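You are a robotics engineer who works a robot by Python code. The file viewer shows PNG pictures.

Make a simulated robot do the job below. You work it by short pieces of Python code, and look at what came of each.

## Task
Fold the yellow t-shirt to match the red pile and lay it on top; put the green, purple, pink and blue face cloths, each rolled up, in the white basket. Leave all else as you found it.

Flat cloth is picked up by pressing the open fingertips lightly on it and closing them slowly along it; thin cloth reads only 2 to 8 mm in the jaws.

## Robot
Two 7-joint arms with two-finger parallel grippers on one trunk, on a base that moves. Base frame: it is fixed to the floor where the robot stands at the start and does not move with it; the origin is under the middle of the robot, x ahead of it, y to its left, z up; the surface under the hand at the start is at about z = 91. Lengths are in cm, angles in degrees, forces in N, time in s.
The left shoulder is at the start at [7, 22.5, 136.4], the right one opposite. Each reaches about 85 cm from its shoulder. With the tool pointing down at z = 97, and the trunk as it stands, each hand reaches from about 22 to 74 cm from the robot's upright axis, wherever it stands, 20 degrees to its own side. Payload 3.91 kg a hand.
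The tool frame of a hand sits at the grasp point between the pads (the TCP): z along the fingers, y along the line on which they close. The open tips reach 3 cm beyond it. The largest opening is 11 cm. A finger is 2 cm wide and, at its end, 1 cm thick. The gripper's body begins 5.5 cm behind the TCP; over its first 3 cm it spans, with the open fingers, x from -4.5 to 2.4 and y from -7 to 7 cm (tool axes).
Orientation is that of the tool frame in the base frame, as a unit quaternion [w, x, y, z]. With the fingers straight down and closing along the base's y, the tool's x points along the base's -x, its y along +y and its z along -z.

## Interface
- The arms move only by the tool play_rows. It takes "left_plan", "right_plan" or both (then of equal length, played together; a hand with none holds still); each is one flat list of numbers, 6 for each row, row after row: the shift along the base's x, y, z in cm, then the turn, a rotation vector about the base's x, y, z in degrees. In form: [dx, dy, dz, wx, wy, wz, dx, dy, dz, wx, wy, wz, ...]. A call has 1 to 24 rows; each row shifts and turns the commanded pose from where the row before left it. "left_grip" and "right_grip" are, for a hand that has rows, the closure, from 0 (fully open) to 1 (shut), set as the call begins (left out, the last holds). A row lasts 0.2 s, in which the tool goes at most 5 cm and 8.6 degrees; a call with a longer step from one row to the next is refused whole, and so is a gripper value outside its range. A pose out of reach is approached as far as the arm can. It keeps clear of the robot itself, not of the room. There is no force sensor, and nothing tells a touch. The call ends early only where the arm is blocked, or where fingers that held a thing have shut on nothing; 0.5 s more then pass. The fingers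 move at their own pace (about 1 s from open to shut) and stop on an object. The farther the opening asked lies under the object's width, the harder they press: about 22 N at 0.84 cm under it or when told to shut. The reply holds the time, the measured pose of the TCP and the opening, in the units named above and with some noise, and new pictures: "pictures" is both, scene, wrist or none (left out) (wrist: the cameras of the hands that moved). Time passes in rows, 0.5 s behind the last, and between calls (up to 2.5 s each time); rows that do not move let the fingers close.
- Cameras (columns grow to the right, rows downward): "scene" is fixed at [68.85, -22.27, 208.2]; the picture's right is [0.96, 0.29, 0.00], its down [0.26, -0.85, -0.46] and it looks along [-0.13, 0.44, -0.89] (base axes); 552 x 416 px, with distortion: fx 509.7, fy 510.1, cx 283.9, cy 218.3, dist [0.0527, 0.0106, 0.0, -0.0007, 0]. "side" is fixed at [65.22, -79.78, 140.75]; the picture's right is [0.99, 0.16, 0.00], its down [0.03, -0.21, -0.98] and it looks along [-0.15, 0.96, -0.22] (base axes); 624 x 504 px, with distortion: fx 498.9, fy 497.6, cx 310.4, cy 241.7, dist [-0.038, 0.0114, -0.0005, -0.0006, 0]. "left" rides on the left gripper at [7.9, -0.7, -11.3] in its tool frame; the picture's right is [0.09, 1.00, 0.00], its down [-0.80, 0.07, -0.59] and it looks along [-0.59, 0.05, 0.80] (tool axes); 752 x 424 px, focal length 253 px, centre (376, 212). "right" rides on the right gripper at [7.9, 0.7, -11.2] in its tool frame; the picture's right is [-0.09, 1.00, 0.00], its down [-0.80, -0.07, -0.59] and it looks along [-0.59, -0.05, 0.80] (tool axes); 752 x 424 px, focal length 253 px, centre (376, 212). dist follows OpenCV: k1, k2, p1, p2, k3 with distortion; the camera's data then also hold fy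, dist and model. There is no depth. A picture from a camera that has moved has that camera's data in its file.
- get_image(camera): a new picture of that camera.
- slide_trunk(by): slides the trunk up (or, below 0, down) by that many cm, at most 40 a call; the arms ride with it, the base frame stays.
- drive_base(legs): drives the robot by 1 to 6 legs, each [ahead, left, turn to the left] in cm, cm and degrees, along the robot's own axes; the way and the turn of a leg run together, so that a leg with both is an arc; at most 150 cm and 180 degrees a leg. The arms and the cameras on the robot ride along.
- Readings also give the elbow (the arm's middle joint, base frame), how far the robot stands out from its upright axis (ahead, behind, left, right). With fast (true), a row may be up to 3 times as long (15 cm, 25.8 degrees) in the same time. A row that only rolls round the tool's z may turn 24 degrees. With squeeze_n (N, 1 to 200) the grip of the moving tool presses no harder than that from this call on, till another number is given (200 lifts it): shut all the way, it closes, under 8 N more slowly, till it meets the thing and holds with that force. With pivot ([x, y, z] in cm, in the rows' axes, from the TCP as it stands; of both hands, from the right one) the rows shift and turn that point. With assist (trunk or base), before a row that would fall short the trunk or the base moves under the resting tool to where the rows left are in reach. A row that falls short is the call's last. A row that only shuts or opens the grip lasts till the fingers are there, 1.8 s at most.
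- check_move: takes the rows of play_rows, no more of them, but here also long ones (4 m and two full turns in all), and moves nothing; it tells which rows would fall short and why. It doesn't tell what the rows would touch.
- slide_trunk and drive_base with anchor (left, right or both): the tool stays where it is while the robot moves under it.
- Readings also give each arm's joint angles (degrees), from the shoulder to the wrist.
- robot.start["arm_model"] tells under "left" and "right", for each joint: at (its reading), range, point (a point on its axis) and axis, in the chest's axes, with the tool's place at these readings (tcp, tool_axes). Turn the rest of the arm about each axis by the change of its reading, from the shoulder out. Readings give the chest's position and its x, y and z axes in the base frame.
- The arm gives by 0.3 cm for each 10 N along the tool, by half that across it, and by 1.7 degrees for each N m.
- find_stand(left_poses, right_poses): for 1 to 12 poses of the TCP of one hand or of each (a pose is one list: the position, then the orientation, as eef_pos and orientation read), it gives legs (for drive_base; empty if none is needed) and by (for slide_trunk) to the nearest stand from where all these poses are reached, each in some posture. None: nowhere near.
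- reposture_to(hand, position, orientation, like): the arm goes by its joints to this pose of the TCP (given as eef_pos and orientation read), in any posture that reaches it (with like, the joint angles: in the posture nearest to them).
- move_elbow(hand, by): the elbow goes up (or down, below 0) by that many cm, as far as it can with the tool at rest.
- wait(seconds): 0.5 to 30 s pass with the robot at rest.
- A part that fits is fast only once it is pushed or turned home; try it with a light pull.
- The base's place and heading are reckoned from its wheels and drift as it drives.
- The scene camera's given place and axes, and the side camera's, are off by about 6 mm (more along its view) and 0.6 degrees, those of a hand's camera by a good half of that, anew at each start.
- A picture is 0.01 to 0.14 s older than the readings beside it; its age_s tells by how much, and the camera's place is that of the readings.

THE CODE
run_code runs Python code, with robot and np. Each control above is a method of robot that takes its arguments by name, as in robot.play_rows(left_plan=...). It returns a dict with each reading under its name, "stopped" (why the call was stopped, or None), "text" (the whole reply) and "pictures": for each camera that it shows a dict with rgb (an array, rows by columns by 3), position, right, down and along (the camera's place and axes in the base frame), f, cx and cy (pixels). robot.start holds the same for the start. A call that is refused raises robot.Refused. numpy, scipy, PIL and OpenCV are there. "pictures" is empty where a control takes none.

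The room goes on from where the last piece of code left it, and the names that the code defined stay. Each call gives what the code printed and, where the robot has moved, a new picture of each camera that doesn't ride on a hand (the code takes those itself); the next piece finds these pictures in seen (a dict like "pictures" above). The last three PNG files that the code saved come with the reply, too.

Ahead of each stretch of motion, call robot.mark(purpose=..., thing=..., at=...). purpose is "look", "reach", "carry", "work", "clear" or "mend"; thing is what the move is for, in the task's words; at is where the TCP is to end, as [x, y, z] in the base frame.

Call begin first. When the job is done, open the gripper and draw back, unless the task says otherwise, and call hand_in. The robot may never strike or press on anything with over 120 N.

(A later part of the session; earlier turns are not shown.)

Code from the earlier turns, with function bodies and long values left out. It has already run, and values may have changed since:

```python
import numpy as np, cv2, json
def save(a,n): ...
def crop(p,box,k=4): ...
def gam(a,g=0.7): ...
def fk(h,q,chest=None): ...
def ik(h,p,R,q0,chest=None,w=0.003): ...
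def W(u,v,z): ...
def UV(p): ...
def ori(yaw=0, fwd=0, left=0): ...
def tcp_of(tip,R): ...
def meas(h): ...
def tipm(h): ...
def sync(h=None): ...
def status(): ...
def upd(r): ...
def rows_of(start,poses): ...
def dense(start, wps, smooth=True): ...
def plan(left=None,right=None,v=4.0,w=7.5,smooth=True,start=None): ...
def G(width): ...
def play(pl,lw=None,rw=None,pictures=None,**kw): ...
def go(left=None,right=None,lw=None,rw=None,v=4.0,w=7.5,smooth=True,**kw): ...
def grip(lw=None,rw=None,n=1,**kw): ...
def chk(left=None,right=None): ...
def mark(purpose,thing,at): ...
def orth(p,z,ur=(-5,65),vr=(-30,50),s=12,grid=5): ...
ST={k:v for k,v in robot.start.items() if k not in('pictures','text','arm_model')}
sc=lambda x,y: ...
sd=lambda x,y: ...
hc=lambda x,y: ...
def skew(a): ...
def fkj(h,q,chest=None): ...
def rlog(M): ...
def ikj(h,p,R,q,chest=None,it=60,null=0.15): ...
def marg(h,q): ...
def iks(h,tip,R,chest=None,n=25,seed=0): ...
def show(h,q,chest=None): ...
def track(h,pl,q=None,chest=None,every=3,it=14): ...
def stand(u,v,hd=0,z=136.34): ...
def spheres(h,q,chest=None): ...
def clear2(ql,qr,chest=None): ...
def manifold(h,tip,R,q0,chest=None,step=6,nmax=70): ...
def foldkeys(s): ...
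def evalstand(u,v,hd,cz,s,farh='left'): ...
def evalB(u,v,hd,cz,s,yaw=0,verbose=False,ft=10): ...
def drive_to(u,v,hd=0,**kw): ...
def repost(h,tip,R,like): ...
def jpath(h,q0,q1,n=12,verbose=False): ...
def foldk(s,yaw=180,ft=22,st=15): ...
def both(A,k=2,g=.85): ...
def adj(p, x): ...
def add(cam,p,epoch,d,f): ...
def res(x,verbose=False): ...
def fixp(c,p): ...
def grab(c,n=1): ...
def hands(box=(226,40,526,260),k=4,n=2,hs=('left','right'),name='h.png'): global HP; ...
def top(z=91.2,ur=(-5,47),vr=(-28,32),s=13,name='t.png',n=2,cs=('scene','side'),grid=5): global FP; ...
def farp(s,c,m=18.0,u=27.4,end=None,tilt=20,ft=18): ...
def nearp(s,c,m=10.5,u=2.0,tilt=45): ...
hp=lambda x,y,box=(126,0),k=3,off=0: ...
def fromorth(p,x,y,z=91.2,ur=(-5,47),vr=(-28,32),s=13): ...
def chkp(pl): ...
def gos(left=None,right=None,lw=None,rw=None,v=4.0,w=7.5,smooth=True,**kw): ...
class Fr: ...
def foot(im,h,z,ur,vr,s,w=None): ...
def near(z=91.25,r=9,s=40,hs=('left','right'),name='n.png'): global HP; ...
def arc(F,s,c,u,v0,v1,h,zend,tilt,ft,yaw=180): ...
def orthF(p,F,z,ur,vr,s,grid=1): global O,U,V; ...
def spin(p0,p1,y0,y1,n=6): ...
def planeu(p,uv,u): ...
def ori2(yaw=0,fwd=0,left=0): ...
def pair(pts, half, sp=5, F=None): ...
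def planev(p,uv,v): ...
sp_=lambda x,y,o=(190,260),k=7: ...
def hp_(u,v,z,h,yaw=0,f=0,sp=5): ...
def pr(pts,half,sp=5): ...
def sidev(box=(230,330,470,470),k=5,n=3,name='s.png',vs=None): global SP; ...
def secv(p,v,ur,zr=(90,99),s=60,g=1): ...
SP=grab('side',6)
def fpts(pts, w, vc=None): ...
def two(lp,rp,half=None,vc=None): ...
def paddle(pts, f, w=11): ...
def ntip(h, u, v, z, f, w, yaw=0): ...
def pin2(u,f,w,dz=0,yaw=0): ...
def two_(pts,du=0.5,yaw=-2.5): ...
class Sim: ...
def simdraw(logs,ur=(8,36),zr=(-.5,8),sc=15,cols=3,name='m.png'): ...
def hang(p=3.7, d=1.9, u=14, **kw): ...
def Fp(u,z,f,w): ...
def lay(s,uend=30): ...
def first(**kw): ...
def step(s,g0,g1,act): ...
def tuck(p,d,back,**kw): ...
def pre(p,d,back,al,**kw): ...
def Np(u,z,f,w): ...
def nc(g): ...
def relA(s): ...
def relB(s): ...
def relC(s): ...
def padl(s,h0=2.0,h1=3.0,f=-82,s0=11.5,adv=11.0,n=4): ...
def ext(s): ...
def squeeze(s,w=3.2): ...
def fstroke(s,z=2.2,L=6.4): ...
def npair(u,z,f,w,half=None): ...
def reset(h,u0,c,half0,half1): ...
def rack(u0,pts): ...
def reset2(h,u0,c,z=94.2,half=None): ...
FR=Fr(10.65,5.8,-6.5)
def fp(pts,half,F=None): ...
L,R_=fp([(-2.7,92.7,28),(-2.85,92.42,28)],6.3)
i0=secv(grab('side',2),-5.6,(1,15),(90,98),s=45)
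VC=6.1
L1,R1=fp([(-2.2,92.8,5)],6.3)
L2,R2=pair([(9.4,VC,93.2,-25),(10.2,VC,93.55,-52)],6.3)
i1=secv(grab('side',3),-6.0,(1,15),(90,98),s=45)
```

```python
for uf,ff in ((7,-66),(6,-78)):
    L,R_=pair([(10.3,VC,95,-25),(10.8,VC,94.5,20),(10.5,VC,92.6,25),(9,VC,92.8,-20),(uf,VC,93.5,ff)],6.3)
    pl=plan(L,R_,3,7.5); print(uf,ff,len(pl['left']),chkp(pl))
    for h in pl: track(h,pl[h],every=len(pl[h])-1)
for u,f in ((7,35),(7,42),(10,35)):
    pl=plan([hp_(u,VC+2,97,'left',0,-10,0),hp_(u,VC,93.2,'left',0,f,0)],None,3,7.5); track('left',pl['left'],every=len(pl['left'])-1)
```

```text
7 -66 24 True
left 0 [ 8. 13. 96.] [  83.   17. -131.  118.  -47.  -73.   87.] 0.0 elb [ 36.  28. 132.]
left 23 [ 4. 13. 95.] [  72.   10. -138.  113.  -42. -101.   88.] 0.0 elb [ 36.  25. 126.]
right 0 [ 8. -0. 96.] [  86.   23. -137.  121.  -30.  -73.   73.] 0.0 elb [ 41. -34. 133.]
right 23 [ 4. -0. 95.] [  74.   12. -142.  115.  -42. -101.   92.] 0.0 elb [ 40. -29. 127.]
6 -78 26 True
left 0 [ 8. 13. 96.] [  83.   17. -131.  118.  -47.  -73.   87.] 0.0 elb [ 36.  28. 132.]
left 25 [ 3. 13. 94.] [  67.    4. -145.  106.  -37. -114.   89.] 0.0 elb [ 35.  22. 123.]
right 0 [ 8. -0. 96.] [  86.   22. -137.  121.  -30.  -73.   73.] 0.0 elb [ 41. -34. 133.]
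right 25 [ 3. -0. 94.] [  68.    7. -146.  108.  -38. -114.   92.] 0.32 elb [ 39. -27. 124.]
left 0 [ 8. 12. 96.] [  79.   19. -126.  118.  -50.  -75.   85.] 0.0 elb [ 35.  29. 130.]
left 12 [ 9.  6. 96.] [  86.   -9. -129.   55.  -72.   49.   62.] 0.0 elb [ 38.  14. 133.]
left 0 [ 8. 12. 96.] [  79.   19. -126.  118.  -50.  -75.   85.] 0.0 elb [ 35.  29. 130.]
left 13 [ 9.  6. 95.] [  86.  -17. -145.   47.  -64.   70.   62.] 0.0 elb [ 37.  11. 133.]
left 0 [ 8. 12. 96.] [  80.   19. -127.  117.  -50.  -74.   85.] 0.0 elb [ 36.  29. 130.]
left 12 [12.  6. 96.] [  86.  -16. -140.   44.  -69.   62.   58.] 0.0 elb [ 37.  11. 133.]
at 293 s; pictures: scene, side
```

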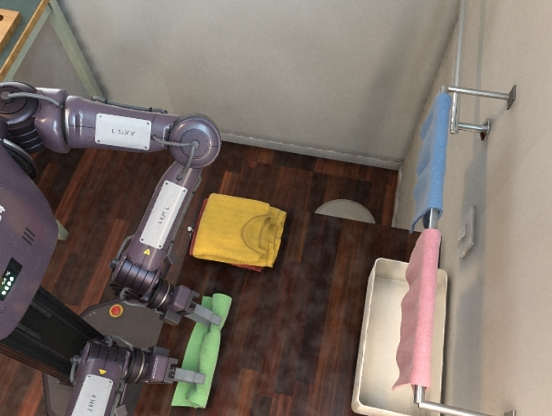

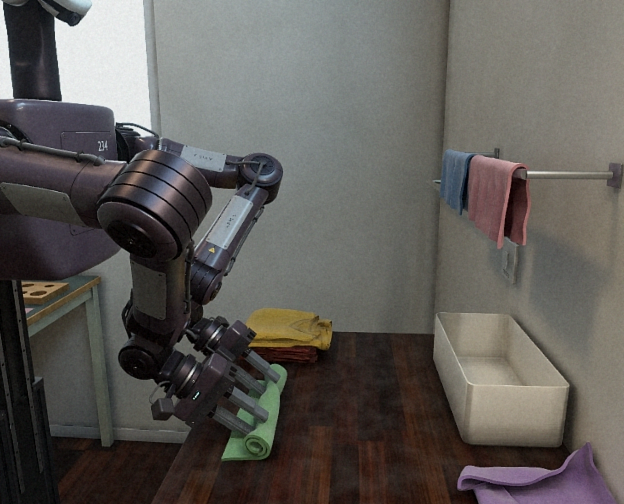

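```python
HALF=6.3
L,R_=pair([(10.2,VC,94.1,-44),(10.3,VC,94.15,-34)],HALF); gos(L,R_,3.9,3.9,v=1.0,w=7.5)
L,R_=pair([(10.5,VC,93.9,-10),(10.8,VC,93.4,12),(10.65,VC,92.78,25)],HALF); gos(L,R_,5.6,5.6,v=1.0,w=7.5)
i0=secv(grab('side',2),-5.9,(3,17),(90,98),s=45)
HP0={h:grab(h,1) for h in ('left','right')}
L,R_=pair([(10.5,VC,92.45,25),(10.35,VC,92.12,25)],HALF); gos(L,R_,1.9,1.9,v=0.4,w=6,smooth=False)
i1=secv(grab('side',2),-5.9,(3,17),(90,98),s=45)
HP={h:grab(h,1) for h in ('left','right')}
status()
save(np.hstack([i0,i1]),'s.png')
save(np.vstack([np.hstack([gam(crop(P[h],(226,20,526,260),2),.85) for P in (HP0,HP)]) for h in HP]),'h.png')
```

```text
left tip uvz [10.57 12.28 92.19] w 1.85 err [ 0.22 -0.11  0.07] 0.4 q [85.6, 10.6, -117.9, 71.0, -69.0, 28.6, 61.0] elb [37.2, 24.7, 133.2]
right tip uvz [10.48 -0.18 92.21] w 2.02 err [0.13 0.02 0.09] 0.2 q [84.1, 15.9, -114.9, 73.2, -71.7, 25.7, 58.0] elb [41.2, -30.5, 132.6]
t 297.7 chest [3.47, -4.54, 136.42] base [2.78, -4.41, 4.7]
at 298 s; pictures: scene, side, s.png, h.png
```

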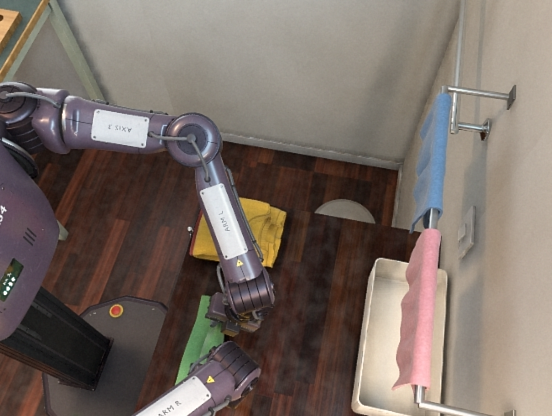

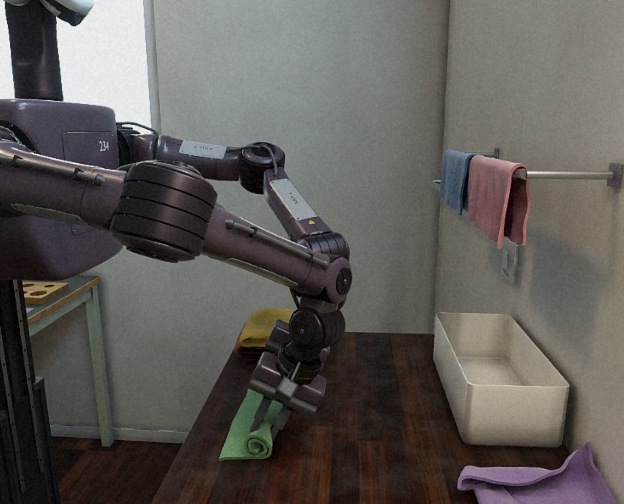

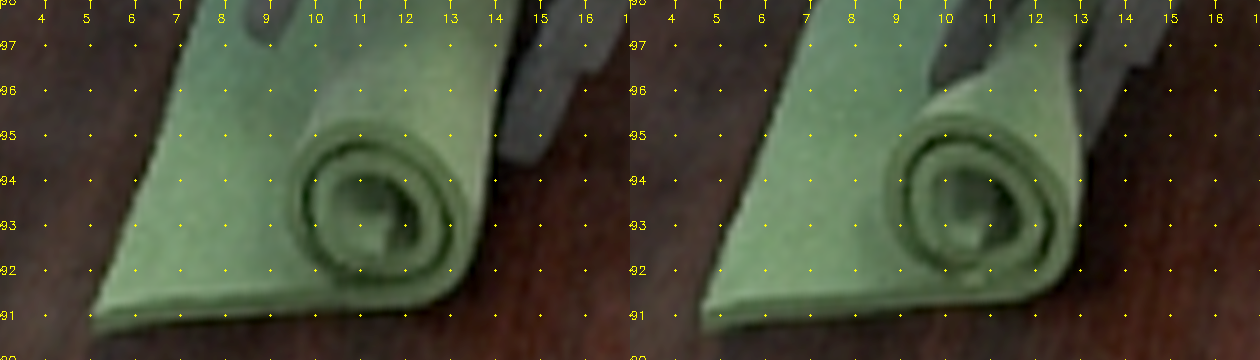

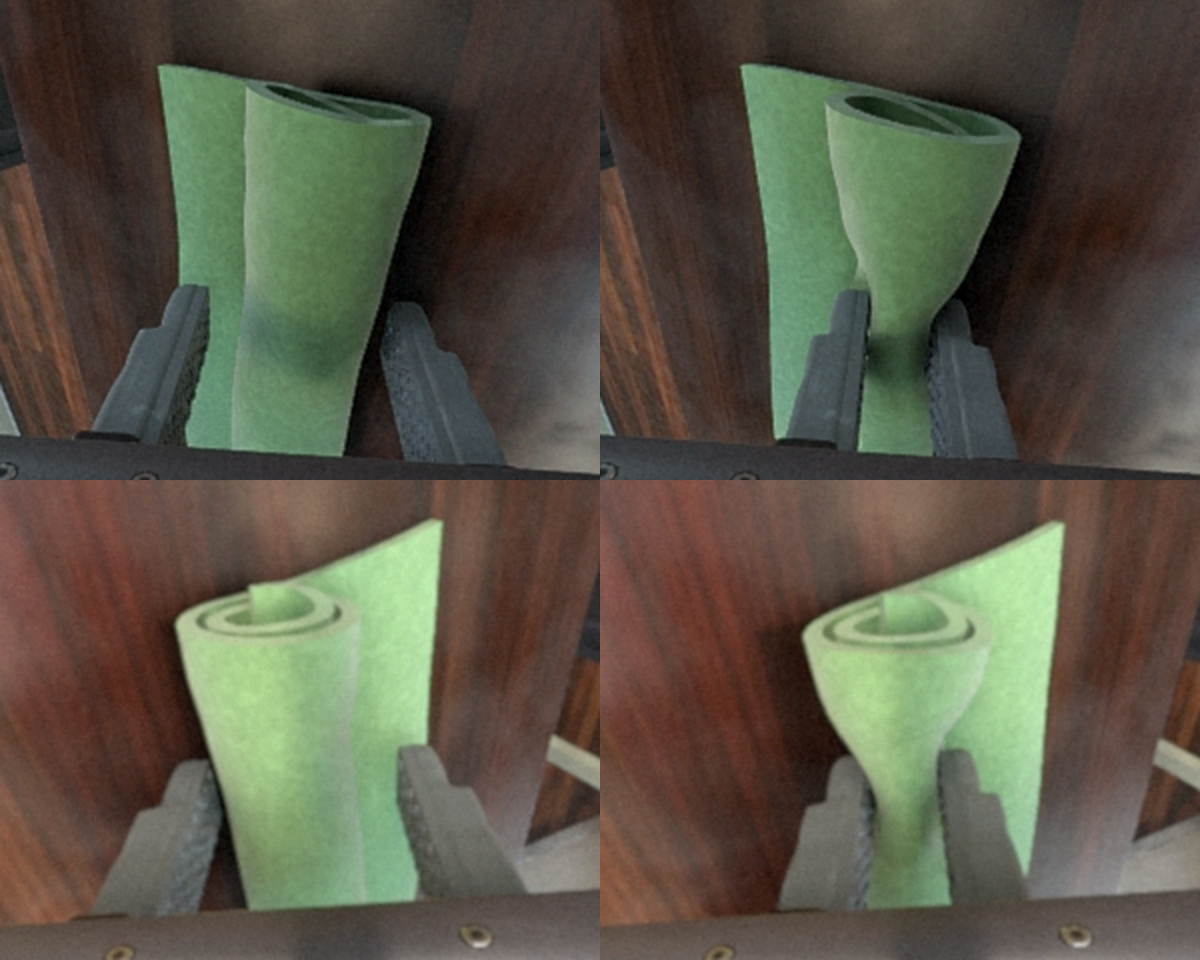

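```python
mark('work','green face cloth',W(4.5,VC,94.7))
L,R_=pair([(9.9,VC,92.6,0),(9.2,VC,92.9,-25)],HALF); gos(L,R_,v=1.0,w=7)
i0=secv(grab('side',2),-5.9,(1,15),(90,98),s=45)
L,R_=pair([(8.3,VC,93.3,-48),(7.2,VC,93.6,-68)],HALF); gos(L,R_,v=1.0,w=7)
i1=secv(grab('side',3),-5.9,(1,15),(90,98),s=45)
status()
save(np.hstack([i0,i1]),'s.png')
hands(box=(176,0,576,260),k=2)
top(93.3,(-4,22),(-12,26),16)
```

```text
left tip uvz [ 7.38 12.32 93.56] w 1.82 err [ 0.19 -0.08 -0.04] 0.4 q [67.6, 11.3, -134.0, 110.4, -52.6, -104.7, 94.5] elb [34.4, 25.1, 123.9]
right tip uvz [ 7.19 -0.17 93.62] w 2.0 err [-0.01  0.01  0.01] 0.3 q [76.3, 8.2, -146.7, 114.9, -31.8, -102.7, 86.9] elb [40.4, -27.3, 127.8]
t 301.9 chest [3.28, -4.54, 136.5] base [2.78, -4.42, 4.7]
at 302 s; pictures: scene, side, s.png, h.png, t.png
```

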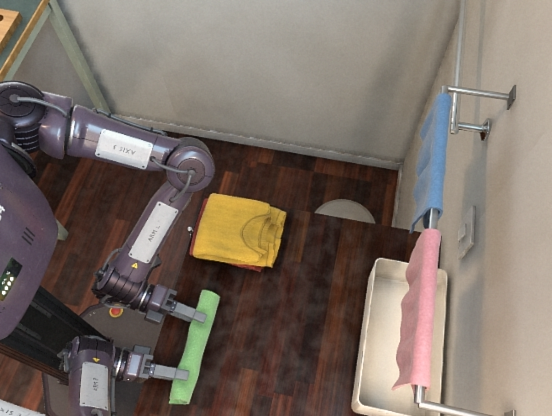

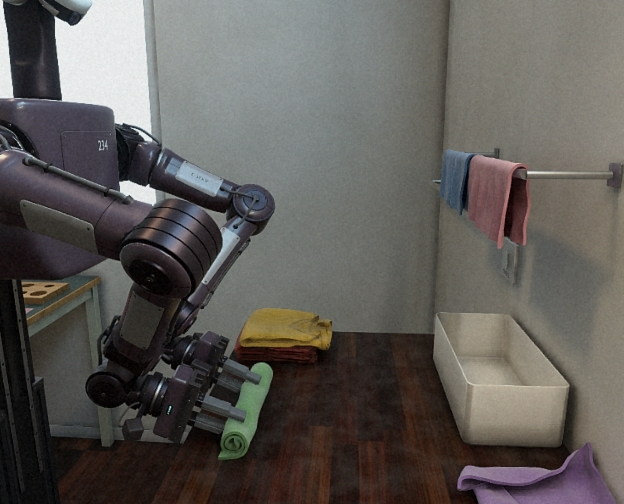

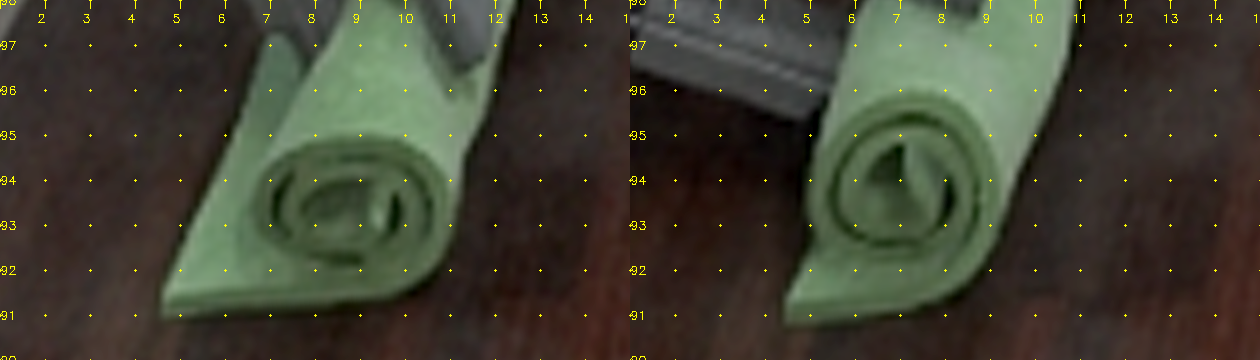

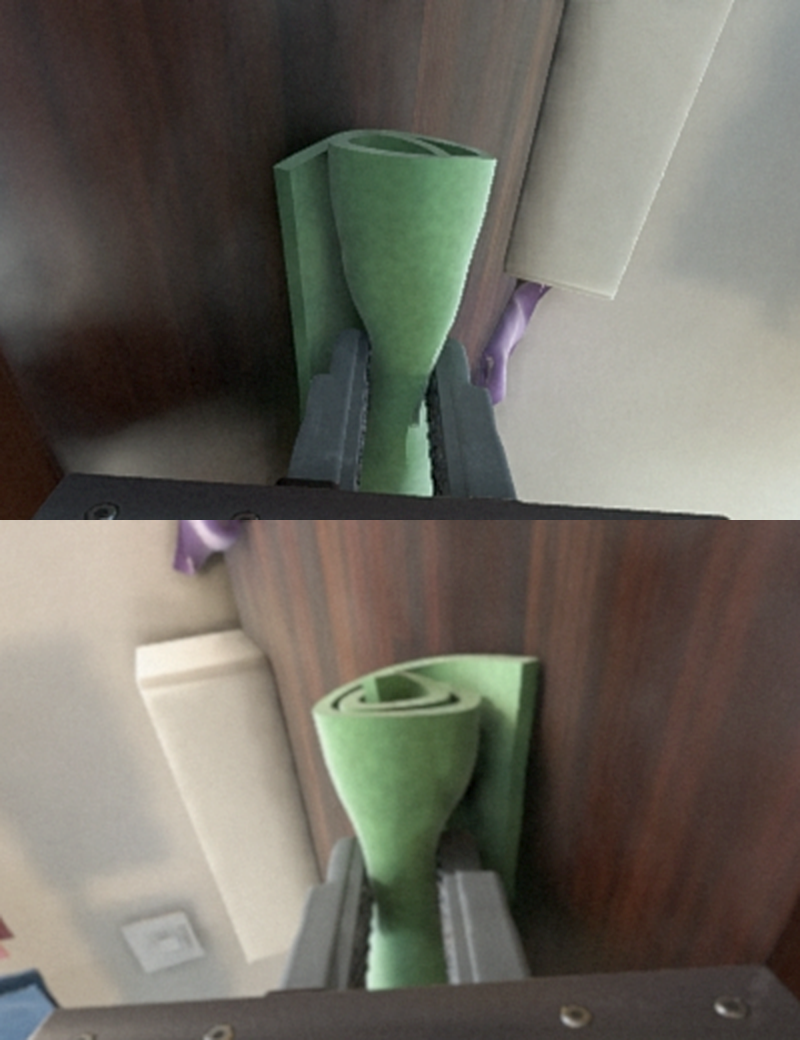

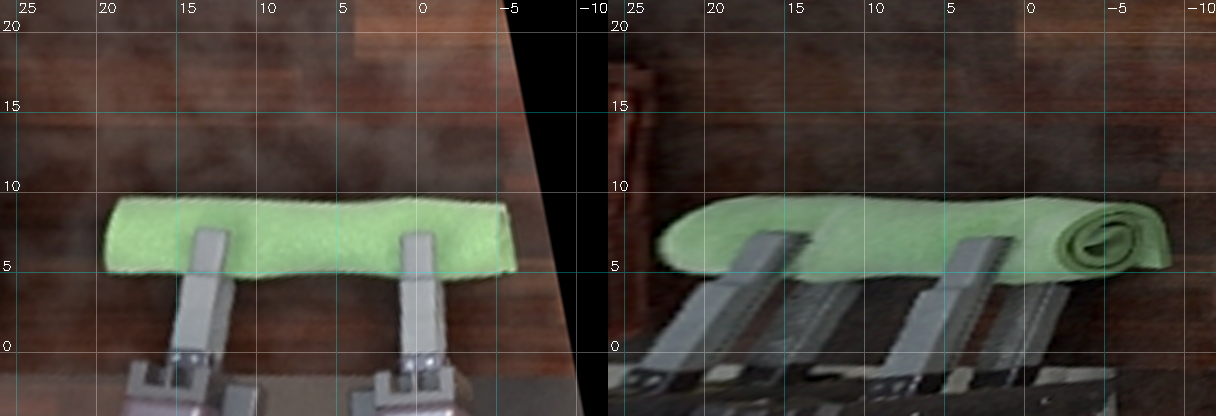

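```python
mark('reach','green face cloth',W(8.2,6.4,95.4))
vl=VC+HALF
gos([hp_(6.9,vl,94.2,'left',0,-68),hp_(3.6,vl,95.4,'left',0,-64)],None,3.0,None,v=1.2,w=6)
L=[hp_(3.2,vl,98.0,'left',0,-42),hp_(5.5,vl-1,99.0,'left',0,-8,4),hp_(8.6,vl-4,98.0,'left',0,22,2),hp_(8.9,6.5,96.0,'left',0,33,0)]
gos(L,None,6.0,None,v=2.5,w=7.8)
status()
save(secv(grab('side',3),-5.9,(1,15),(90,98),s=45),'s.png')
HP={h:grab(h,2) for h in ('left','right')}
save(np.vstack([gam(crop(HP[h],(176,0,576,260),2),.85) for h in HP]),'h.png')
save(orth(HP['left'],93.4,(0,15),(-2,22),36,1),'n.png')
```

```text
left hand would fall short: row 10, 11, 12, 13, 14 (row 10: joint 6 at its end (1 is at the shoulder); short by 1.4 cm and 7.0 degrees; another posture of the arm reaches the last pose; with assist the robot looks for a place from which the rows are in reach)
Traceback (most recent call last):
  File "code114", line 5, in <module>
    gos(L,None,6.0,None,v=2.5,w=7.8)
    ~~~^^^^^^^^^^^^^^^^^^^^^^^^^^^^^
  File "code26", line 10, in gos
    if not chkp(pl): raise RuntimeError('not in reach')
                     ^^^^^^^^^^^^^^^^^^^^^^^^^^^^^^^^^^
RuntimeError: not in reach
at 304 s; pictures: scene, side
```

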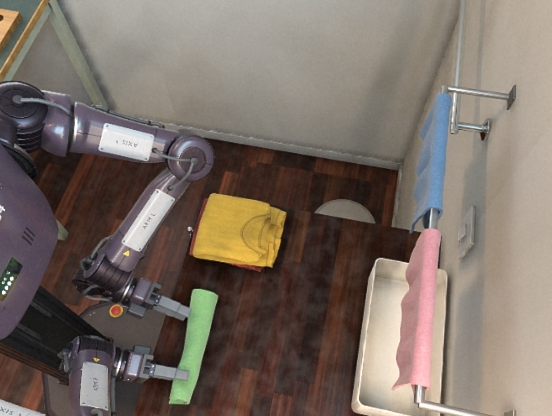

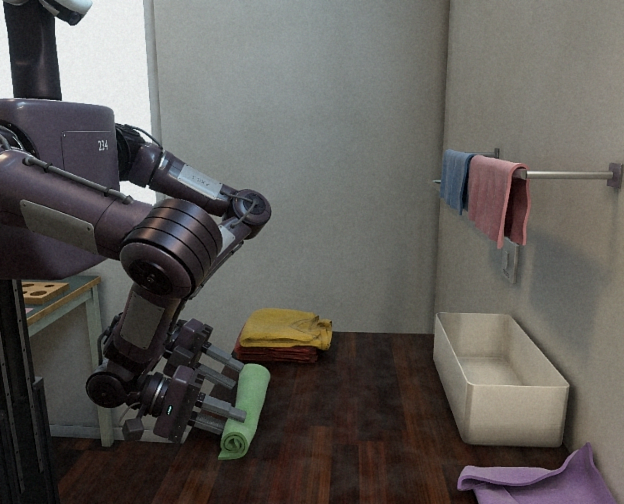

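```python
status()
for name,L in (('a',[hp_(3.2,vl,98.0,'left',0,-42),hp_(5.5,vl-1,99.0,'left',0,-8,4),hp_(8.6,vl-4,98.0,'left',0,22,2),hp_(8.9,6.5,96.0,'left',0,33,0)]),
          ('b',[hp_(5,vl,99.0,'left',0,-48,8),hp_(11,vl,100,'left',0,-20,10),hp_(11,vl-2,99.0,'left',0,10,8),hp_(8.9,6.5,96.0,'left',0,33,0)]),
          ('c',[hp_(6,vl,99.0,'left',0,-55,5),hp_(14,vl,99,'left',0,-30,5),hp_(13,vl-1,98.5,'left',0,5,5),hp_(8.9,6.5,96.0,'left',0,33,0)])):
    pl=plan(L,None,2.5,7.8); print(name,len(pl['left']),chkp(pl)); track('left',pl['left'],every=3)
```

```text
left tip uvz [ 3.75 12.31 95.39] w 3.01 err [ 0.15 -0.08 -0.02] 0.4 q [63.4, 17.5, -128.0, 118.5, -53.2, -108.3, 87.6] elb [32.7, 28.0, 122.4]
right tip uvz [ 7.21 -0.2  93.55] w 2.0 err [ 0.01 -0.01 -0.05] 0.2 q [76.3, 8.3, -146.8, 114.8, -31.7, -102.6, 86.9] elb [40.4, -27.3, 127.8]
t 303.5 chest [3.28, -4.52, 136.5] base [2.78, -4.41, 4.7]
left hand would fall short: row 10, 11, 12, 13, 14 (row 10: joint 6 at its end (1 is at the shoulder); short by 1.4 cm and 7.0 degrees; another posture of the arm reaches the last pose; with assist the robot looks for a place from which the rows are in reach)
a 14 False
left 0 [ 1. 13. 97.] [  64.   21. -125.  122.  -54. -104.   86.] 0.0 elb [ 33.  29. 123.]
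left 3 [  1.  13. 101.] [ 33.  41. -77. 133. -49. -84.  40.] 0.0 elb [ 20.  38. 117.]
left 6 [  4.  12. 102.] [ -12.   -1.  -23.  126.  -38. -102.  -33.] 0.0 elb [  4.  17. 107.]
left 9 [  8.  10. 102.] [  -0.   -8.  -24.  110.   -4. -114.  -62.] 2.07 elb [ 10.  13. 107.]
left 12 [10.  7. 99.] [   9.  -17.  -17.   88.   -4. -114.  -62.] 6.38 elb [ 15.  10. 109.]
left 13 [11.  6. 99.] [  12.  -19.  -16.   81.   -4. -114.  -62.] 6.63 elb [ 17.   9. 109.]
b 14 True
left 0 [ 1. 13. 98.] [  65.   21. -125.  123.  -55. -103.   86.] 0.0 elb [ 33.  30. 124.]
left 3 [  5.  13. 102.] [ 60.  39. -92. 130. -67. -68.  71.] 0.0 elb [ 28.  37. 124.]
left 6 [ 10.  13. 103.] [ 75.  36. -91. 116. -73. -27.  72.] 0.0 elb [ 31.  36. 130.]
left 9 [ 11.  11. 102.] [  88.   24. -103.   95.  -71.    7.   71.] 0.0 elb [ 35.  31. 135.]
left 12 [11.  7. 99.] [  90.   -2. -121.   63.  -74.   41.   63.] 0.0 elb [ 38.  18. 136.]
left 13 [11.  6. 99.] [  90.   -8. -128.   57.  -73.   50.   61.] 0.0 elb [ 38.  15. 135.]
c 16 True
left 0 [ 1. 13. 98.] [  64.   20. -125.  122.  -54. -106.   86.] 0.0 elb [ 33.  29. 123.]
left 3 [  6.  13. 101.] [  64.   35. -103.  127.  -55.  -80.   66.] 0.0 elb [ 29.  36. 125.]
left 6 [ 13.  13. 102.] [ 56.  33. -76. 114. -79. -54.  66.] 0.0 elb [ 29.  35. 122.]
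left 9 [ 13.  12. 102.] [ 82.  27. -96. 101. -75. -15.  72.] 0.0 elb [ 34.  32. 132.]
left 12 [ 13.  10. 101.] [  91.   13. -110.   81.  -73.   19.   68.] 0.0 elb [ 37.  26. 136.]
left 15 [11.  6. 99.] [  90.   -8. -128.   57.  -73.   50.   61.] 0.0 elb [ 38.  15. 135.]
at 304 s; pictures: scene, side
```

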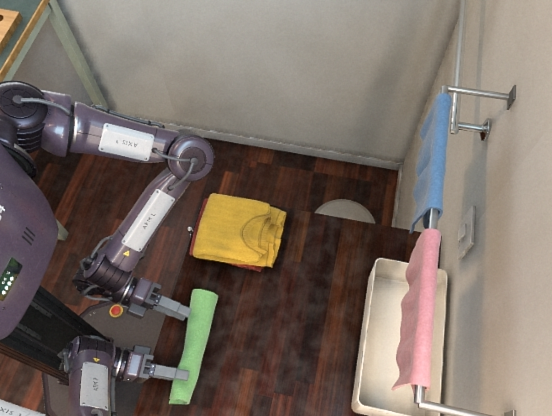

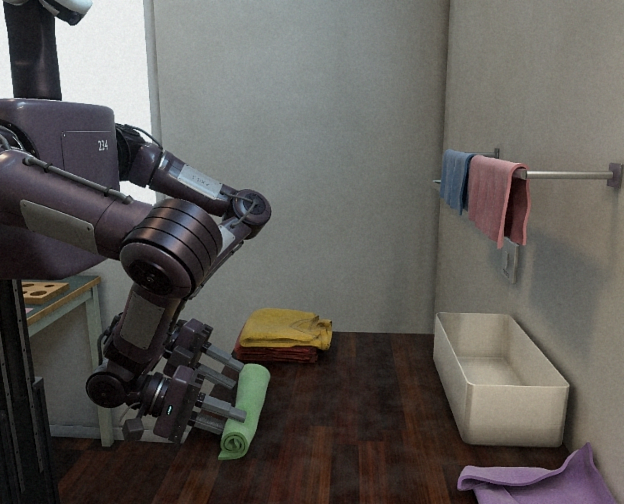

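```python
L=[hp_(5,vl,99.3,'left',0,-50,8),hp_(11,vl,100.3,'left',0,-22,10),hp_(11,vl-2,99.0,'left',0,10,8),hp_(9.1,6.6,96.4,'left',0,33,0)]
gos(L,None,6.0,None,v=2.5,w=7.8)
status()
save(secv(grab('side',3),-5.9,(1,15),(90,98),s=45),'s.png')
HP={h:grab(h,2) for h in ('left','right')}
save(np.vstack([gam(crop(HP[h],(176,0,576,260),2),.85) for h in HP]),'h.png')
save(orth(HP['left'],93.4,(0,15),(-2,22),36,1),'n.png')
```

```text
left tip uvz [ 9.18  6.44 96.29] w 6.01 err [ 0.08 -0.16 -0.1 ] 0.4 q [86.1, -6.7, -118.5, 53.3, -83.1, 41.1, 55.0] elb [37.7, 15.6, 133.4]
right tip uvz [ 7.2  -0.27 93.55] w 2.0 err [ 0.01 -0.08 -0.05] 0.2 q [76.3, 8.5, -146.6, 115.2, -31.8, -102.9, 86.8] elb [40.4, -27.4, 127.7]
t 307.4 chest [3.4, -4.6, 136.39] base [2.78, -4.42, 4.7]
at 307 s; pictures: scene, side, s.png, h.png, n.png
```

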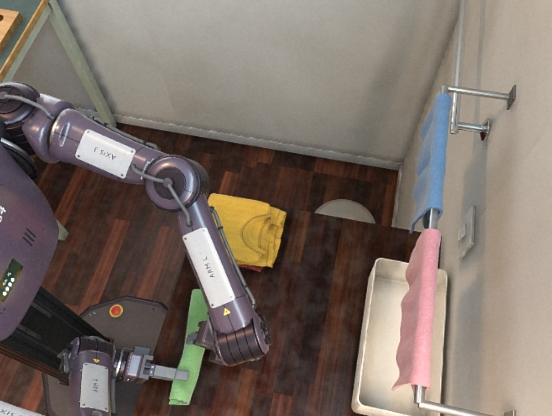

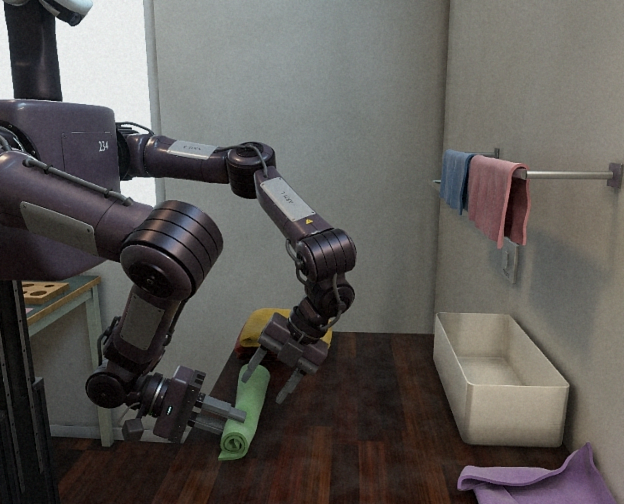

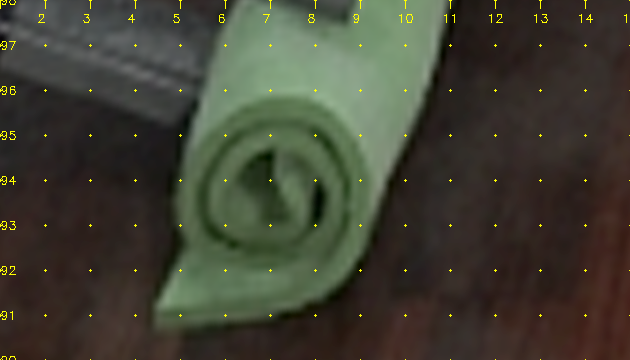

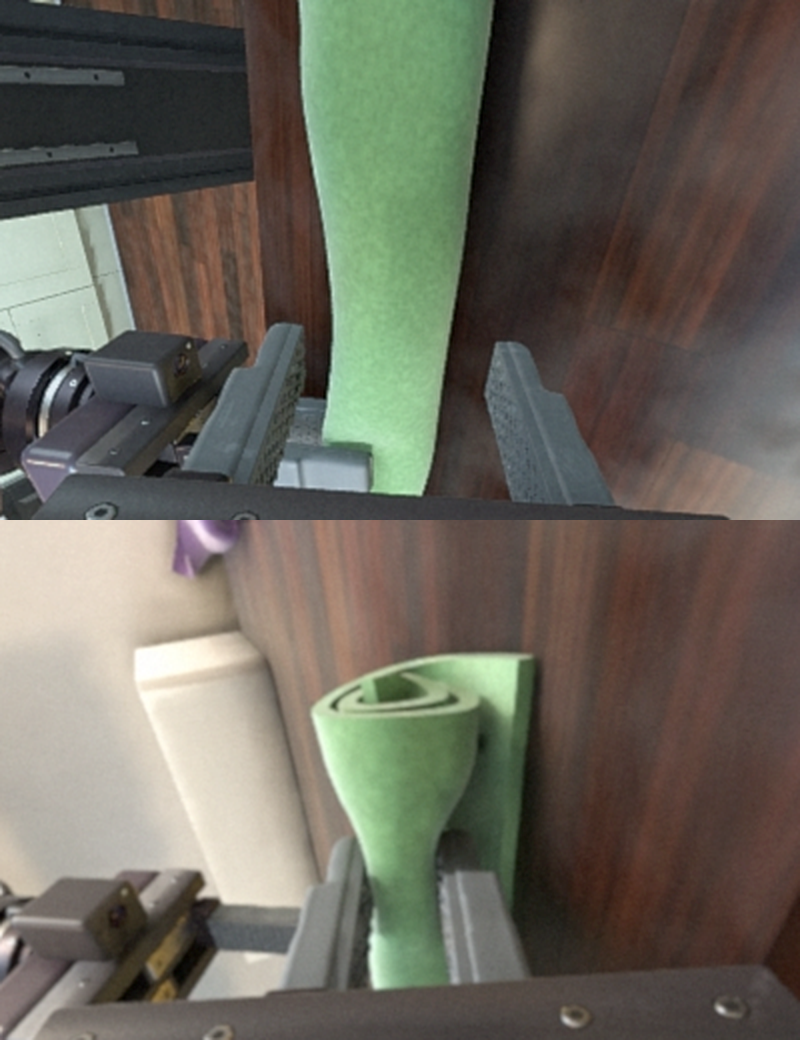

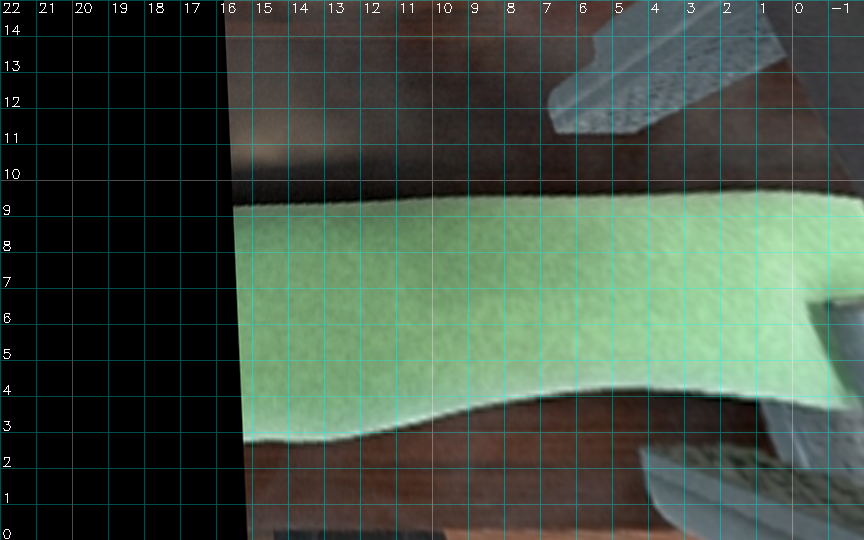

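```python
gos([hp_(6.8,6.6,93.36,'left',0,33,1)],None,v=1.2,w=6)
gos([hp_(6.55,6.6,92.97,'left',0,33,1),hp_(6.3,6.6,92.6,'left',0,33,1)],None,2.1,None,v=0.5,w=6,smooth=False)
status()
i0=secv(grab('side',2),-5.9,(1,15),(90,98),s=45)
mark('clear','green face cloth',W(0,-5,100))
vr=VC-HALF
gos(None,[hp_(6.9,vr,94.2,'right',0,-68),hp_(3.4,vr-0.5,95.4,'right',0,-65)],None,3.1,v=1.2,w=6)
i1=secv(grab('side',2),-5.9,(1,15),(90,98),s=45)
status()
save(np.hstack([i0,i1]),'s.png')
HP={h:grab(h,2) for h in ('left','right')}
save(np.vstack([gam(crop(HP[h],(176,0,576,260),2),.85) for h in HP]),'h.png')
```

```text
left tip uvz [ 6.43  6.48 92.57] w 2.14 err [ 0.12 -0.11 -0.02] 0.4 q [84.2, -3.5, -121.2, 61.7, -73.0, 38.9, 63.7] elb [37.7, 17.3, 132.4]
right tip uvz [ 7.19 -0.25 93.55] w 2.0 err [-0.   -0.06 -0.05] 0.2 q [76.2, 8.4, -146.7, 115.0, -31.8, -102.8, 86.8] elb [40.4, -27.3, 127.7]
t 310.4 chest [3.39, -4.59, 136.44] base [2.78, -4.41, 4.7]
left tip uvz [ 6.43  6.47 92.57] w 2.14 err [ 0.12 -0.13 -0.02] 0.5 q [84.2, -3.6, -121.3, 61.7, -73.0, 39.0, 63.7] elb [37.7, 17.3, 132.4]
right tip uvz [ 3.37 -0.68 95.39] w 3.1 err [-0.03  0.   -0.02] 0.3 q [74.6, 12.8, -144.2, 122.7, -31.4, -107.1, 82.4] elb [40.0, -29.6, 127.1]
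t 312.2 chest [3.37, -4.6, 136.44] base [2.78, -4.41, 4.7]
at 312 s; pictures: scene, side, s.png, h.png
```

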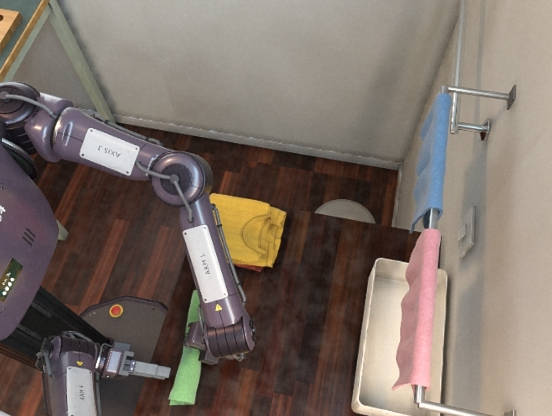

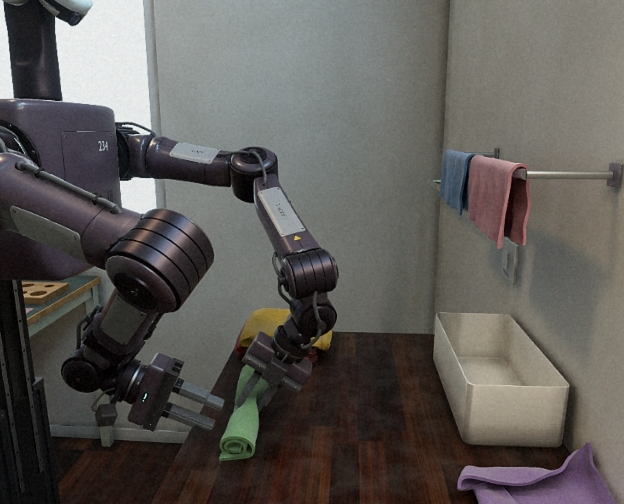

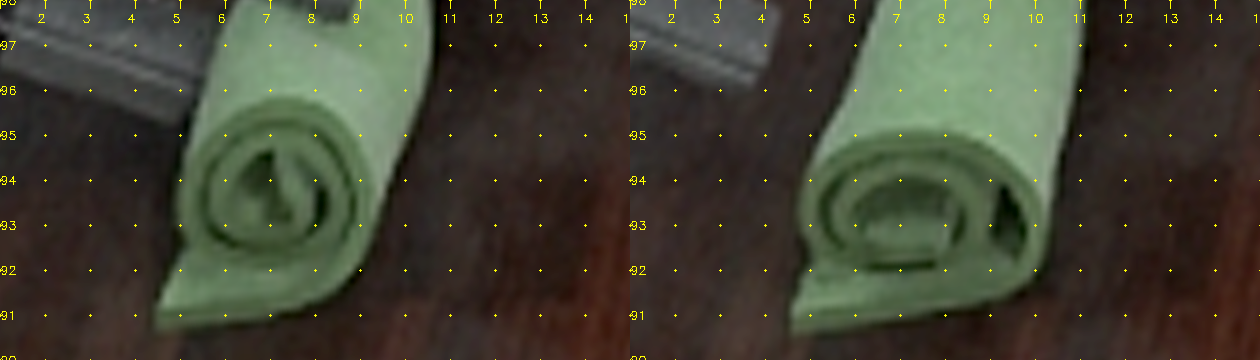

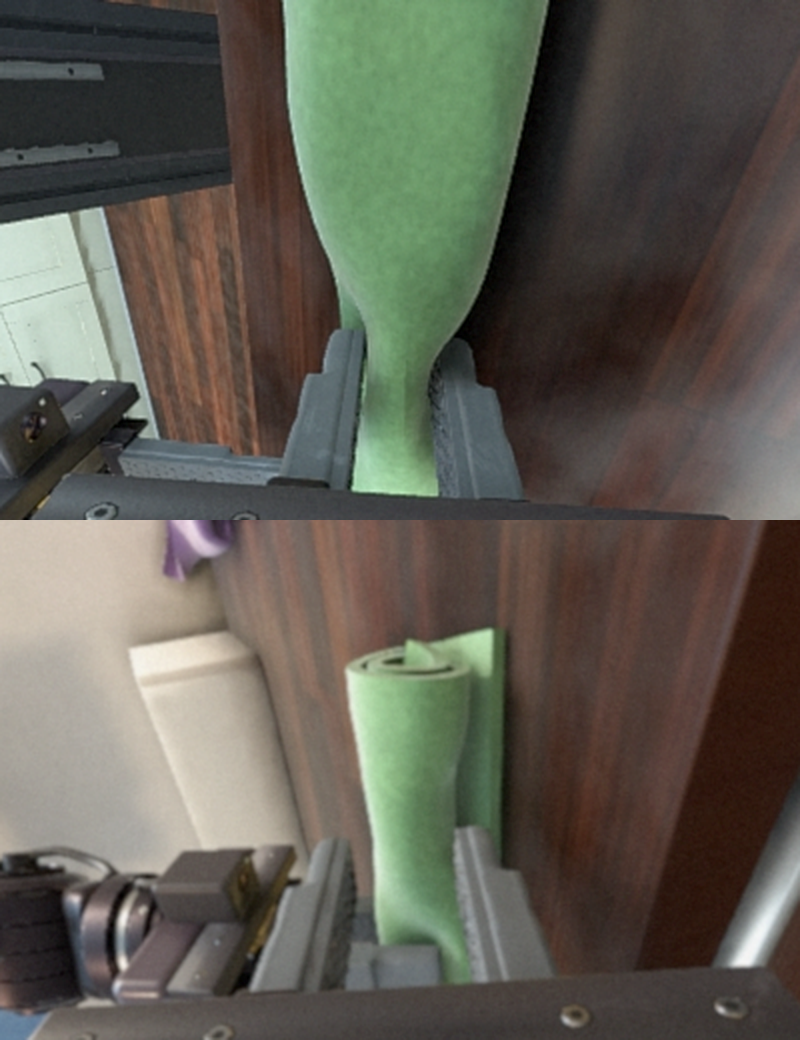

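```python
FP={c:grab(c,3) for c in ('scene','side')}
save(np.hstack([orth(FP['scene'],102,(40,63),(-4,36),16,2),orth(FP['scene'],91.4,(40,63),(-4,36),16,2)]),'t.png')
save(secv(FP['side'],-0.4,(40,63),(89,104),s=40),'s.png')
keep=dict(ST)
q=np.array(ST['left joint angles']) if 'left joint angles' in ST else None
print([k for k in ST])
```

```text
['stopped', 't', 'left_eef_pos', 'left_orientation', 'left_gripper_width', 'left_joint angles', 'left_elbow', 'right_eef_pos', 'right_orientation', 'right_gripper_width', 'right_joint angles', 'right_elbow', 'trunk travel left (down, up)', 'robot x, y, heading', 'stands out', 'chest position', 'chest axes', "left joints allow a turn about the tool's z of", "right joints allow a turn about the tool's z of"]
at 312 s; pictures: t.png, s.png
```

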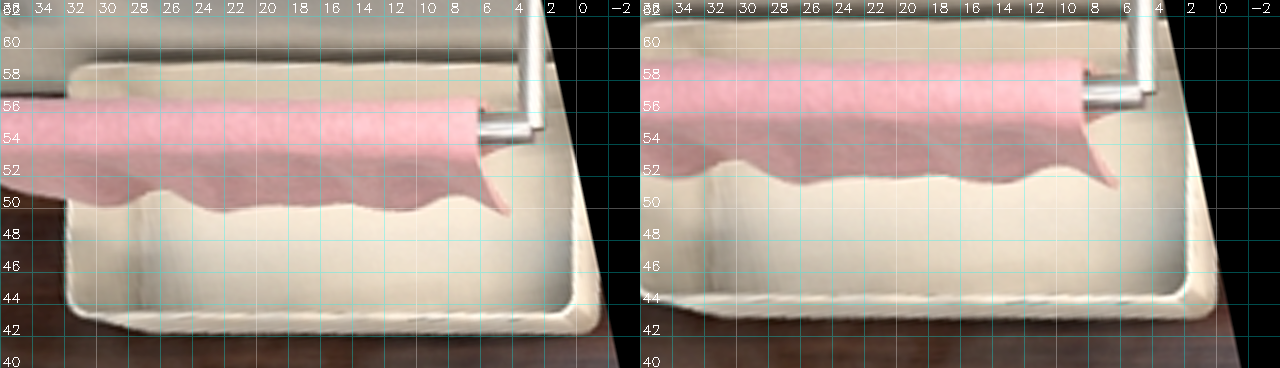

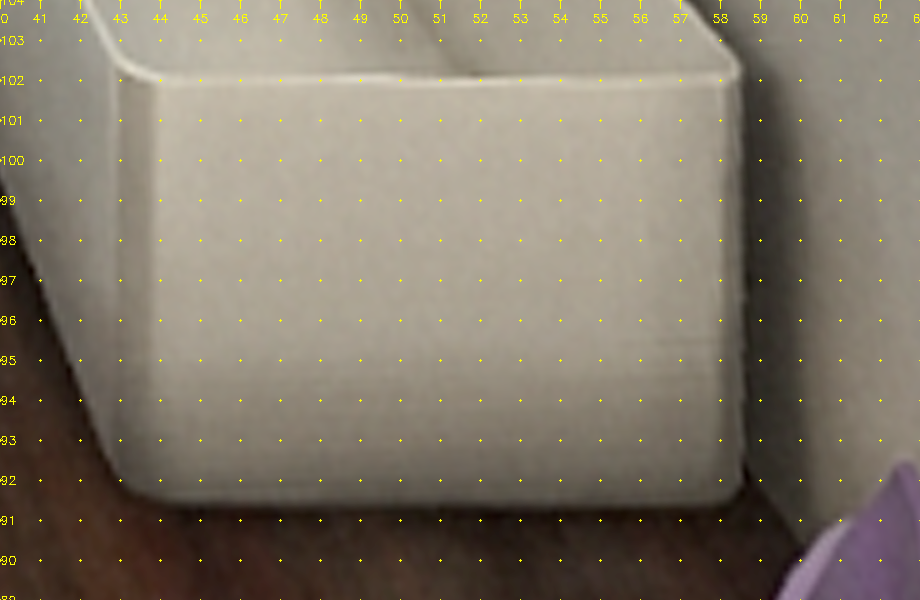

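```python
print(ST['stands out'], ST['trunk travel left (down, up)'])
def trk(h,seq,q,show_=True):
    # seq: list of (tip,R,heading)
    keep=dict(ST); out=[]
    for tip,R,hd in seq:
        stand(-31.8,7.4,hd,136.4)
        q,e=ikj(h,tcp_of(tip,R),R,q,it=30); out.append(q.copy())
        if show_:
            r=fkj(h,q)
            print(hd,UV(tip).round(1),q.round(0),round(e,2))
    ST.update(keep); return q
r=fkj('left',np.array(ST['left_joint angles'])); print(type(r),[np.shape(a) for a in r])
q0=np.array(ST['left_joint angles'],float)
def lin(a,b,n): return [tuple(np.array(a)+(np.array(b)-np.array(a))*k/n) for k in range(1,n+1)]
def seqL(pts,n=3):
    s=[]
    for a,b in zip(pts[:-1],pts[1:]): s+=lin(a,b,n)
    return [hp_(u,v,z,'left',0,f,1)+(round(hd),) for u,v,z,f,hd in s]
q=trk('left',seqL([(6.4,6.5,92.6,33,0),(14,9,102,10,0),(36,15.8,108,-28,0),(36,15.8,108,-28,-50),(48,15.8,107.5,-38,-50),(53,15.8,100,-29,-50),(55.2,15.8,92.9,-19.5,-50)],3),q0)
```

```text
[56.0, 26.0, 29.0, 35.0] [-86.0, 8.0]
<class 'tuple'> [(3,), (3, 3), (7, 3), (7, 3)]
0 [ 8.9  7.3 95.7] [  91.    1. -121.   70.  -69.   35.   69.] 0.0
0 [11.5  8.2 98.9] [  96.    5. -119.   77.  -68.   29.   72.] 0.0
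0 [ 14.   9. 102.] [ 101.    8. -117.   83.  -68.   24.   74.] 0.0
0 [ 21.3  11.3 104. ] [ 102.   12. -115.   81.  -68.   14.   69.] 0.0
0 [ 28.7  13.5 106. ] [ 100.   16. -110.   77.  -67.    1.   62.] 0.0
0 [ 36.   15.8 108. ] [  95.   19. -103.   71.  -63.  -13.   51.] 0.0
-17 [ 36.   15.8 108. ] [  95.   49. -100.   91.  -67.  -20.   57.] 0.0
-33 [ 36.   15.8 108. ] [ 91.  77. -95. 105. -71. -24.  58.] 0.0
-50 [ 36.   15.8 108. ] [ 75. 108. -82. 116. -65. -22.  55.] 0.0
-50 [ 40.   15.8 107.8] [ 65. 106. -77. 110. -58. -22.  51.] 0.0
-50 [ 44.   15.8 107.7] [ 60. 103. -73. 103. -53. -23.  47.] 0.0
-50 [ 48.   15.8 107.5] [ 56.  99. -71.  96. -48. -23.  43.] 0.0
-50 [ 49.7  15.8 105. ] [ 52.  94. -68.  88. -48. -20.  40.] 0.0
-50 [ 51.3  15.8 102.5] [ 50.  89. -66.  79. -48. -17.  36.] 0.0
-50 [ 53.   15.8 100. ] [ 50.  82. -65.  68. -50. -14.  31.] 0.0
-50 [53.7 15.8 97.6] [ 51.  77. -64.  58. -52. -12.  27.] 0.0
-50 [54.5 15.8 95.3] [ 53.  70. -65.  46. -53.  -9.  21.] 0.0
-50 [55.2 15.8 92.9] [ 58.  61. -68.  28. -55.  -5.  13.] 0.0
at 312 s; pictures: none, as the robot has not moved
```

```python
mark('carry','green face cloth',W(54.2,15.8,95.7))
L=[hp_(7.5,6.8,95.5,'left',0,27,1),hp_(14,9,102,'left',0,10,1),hp_(26,13,107,'left',0,-12,1),hp_(37,15.8,108,'left',0,-27,1)]
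R_=[hp_(3.0,-2,97.5,'right',0,-60,6),hp_(4,-6,100.5,'right',0,-50,8),hp_(8,-11,103,'right',0,-35,10),hp_(12,-15,104,'right',0,-22,10)]
gos(L,R_,v=2.8,w=6)
status()
SP=grab('side',3); save(secv(SP,3.8,(29,45),(99,113),s=50),'s.png')
save(gam(crop(grab('left',2),(76,0,676,424),2),.85),'h.png')
```

```text
right hand would fall short: row 7, 8, 9, 10, 11, 12, 13, 14, 15 (row 7: joint 3 at its end (1 is at the shoulder); short by 1.2 cm and 3.0 degrees; another posture of the arm reaches the last pose; with assist the robot looks for a place from which the rows are in reach)
Traceback (most recent call last):
  File "code120", line 4, in <module>
    gos(L,R_,v=2.8,w=6)
    ~~~^^^^^^^^^^^^^^^^
  File "code26", line 10, in gos
    if not chkp(pl): raise RuntimeError('not in reach')
                     ^^^^^^^^^^^^^^^^^^^^^^^^^^^^^^^^^^
RuntimeError: not in reach
at 312 s; pictures: scene, side
```

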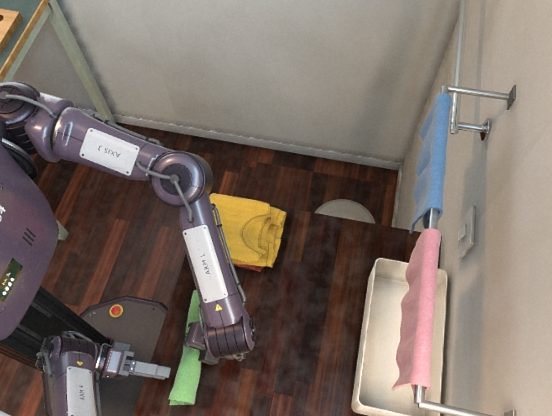

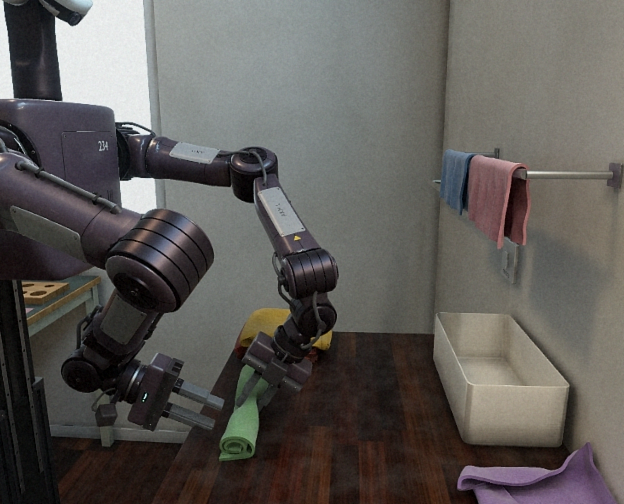

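```python
for name,R_ in (('a',[hp_(3.6,-1.5,96.5,'right',0,-60,8),hp_(5,-3,98.5,'right',0,-52,12),hp_(11,-5,100,'right',0,-32,14),hp_(15,-9,101,'right',0,-15,10)]),
               ('b',[hp_(3.6,-3,96.5,'right',0,-60,12),hp_(5,-7,98,'right',0,-52,20),hp_(12,-11,99,'right',0,-35,20),hp_(17,-13,100,'right',0,-18,12)]),
               ('c',[hp_(3.6,-1,96.5,'right',0,-55,6),hp_(4,-2,97,'right',0,-42,10),hp_(7,-4,98,'right',0,-22,12),hp_(10,-8,100,'right',0,-8,10)])):
    pl=plan(L,R_,2.8,6); print(name,len(pl['left']),chkp(pl)); track('right',pl['right'],every=3)
```

```text
right hand would fall short: row 6, 7, 8, 9, 10, 11, 12, 13, 14, 15 (row 6: joint 3 at its end (1 is at the shoulder); short by 0.4 cm and 1.0 degrees; another posture of the arm reaches the last pose; with assist the robot looks for a place from which the rows are in reach)
a 15 False
right 0 [ 1. -1. 97.] [  74.   17. -140.  125.  -42. -104.   89.] 0.0 elb [ 40. -32. 127.]
right 3 [ 2. -3. 99.] [  84.   19. -139.  132.  -62.  -92.  108.] 0.0 elb [ 41. -33. 132.]
right 6 [  4.  -4. 101.] [ 104.   18. -146.  137.  -40.  -72.   97.] 1.63 elb [ 41. -33. 142.]
right 9 [  9.  -5. 102.] [  80.   61. -111.  133.  -34.  -45.   43.] 0.0 elb [ 30. -51. 133.]
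right 12 [ 13.  -8. 103.] [ 78.  58. -94. 122. -59. -26.  54.] 0.0 elb [ 31. -49. 132.]
right 14 [ 14. -10. 104.] [ 80.  56. -93. 115. -65. -17.  54.] 0.0 elb [ 32. -49. 133.]
right hand would fall short: row 4, 5, 6, 7, 8, 9, 10, 11, 12, 13, 14, 15 (row 4: joint 3, 5 at its end (1 is at the shoulder); short by 0.6 cm and 1.0 degrees; another posture of the arm reaches the last pose; with assist the robot looks for a place from which the rows are in reach)
b 15 False
right 0 [ 1. -2. 97.] [  75.   16. -142.  124.  -43. -105.   91.] 0.0 elb [ 40. -31. 127.]
right 3 [ 2. -6. 99.] [  83.   16. -146.  130.  -83.  -99.  136.] 0.73 elb [ 41. -31. 131.]
right 6 [  4.  -9. 100.] [  90.   16. -146.  135.  -83.  -89.  139.] 4.64 elb [ 42. -31. 135.]
right 9 [ 10. -12. 101.] [ 103.   73. -146.  131.   -7.  -28.   20.] 0.0 elb [ 24. -54. 137.]
right 12 [ 14. -13. 102.] [  82.   69. -104.  121.  -43.  -20.   38.] 0.0 elb [ 26. -53. 134.]
right 14 [ 16. -14. 103.] [ 80.  63. -96. 113. -57. -15.  43.] 0.0 elb [ 29. -51. 134.]
c 15 True
right 0 [ 1. -1. 97.] [  73.   18. -138.  124.  -41. -104.   86.] 0.0 elb [ 40. -32. 127.]
right 3 [ 2. -2. 99.] [  83.   24. -133.  132.  -57.  -83.   97.] 0.0 elb [ 40. -35. 131.]
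right 6 [  3.  -3. 100.] [ 102.   28. -145.  136.  -27.  -60.   76.] 0.0 elb [ 40. -38. 140.]
right 9 [  5.  -4. 101.] [  84.   53. -113.  132.  -48.  -41.   62.] 0.0 elb [ 33. -48. 133.]
right 12 [  8.  -7. 102.] [ 80.  55. -99. 125. -63. -22.  63.] 0.0 elb [ 32. -48. 133.]
right 14 [ 10.  -9. 103.] [ 83.  55. -98. 120. -67. -13.  61.] 0.0 elb [ 32. -48. 134.]
at 312 s; pictures: scene, side
```

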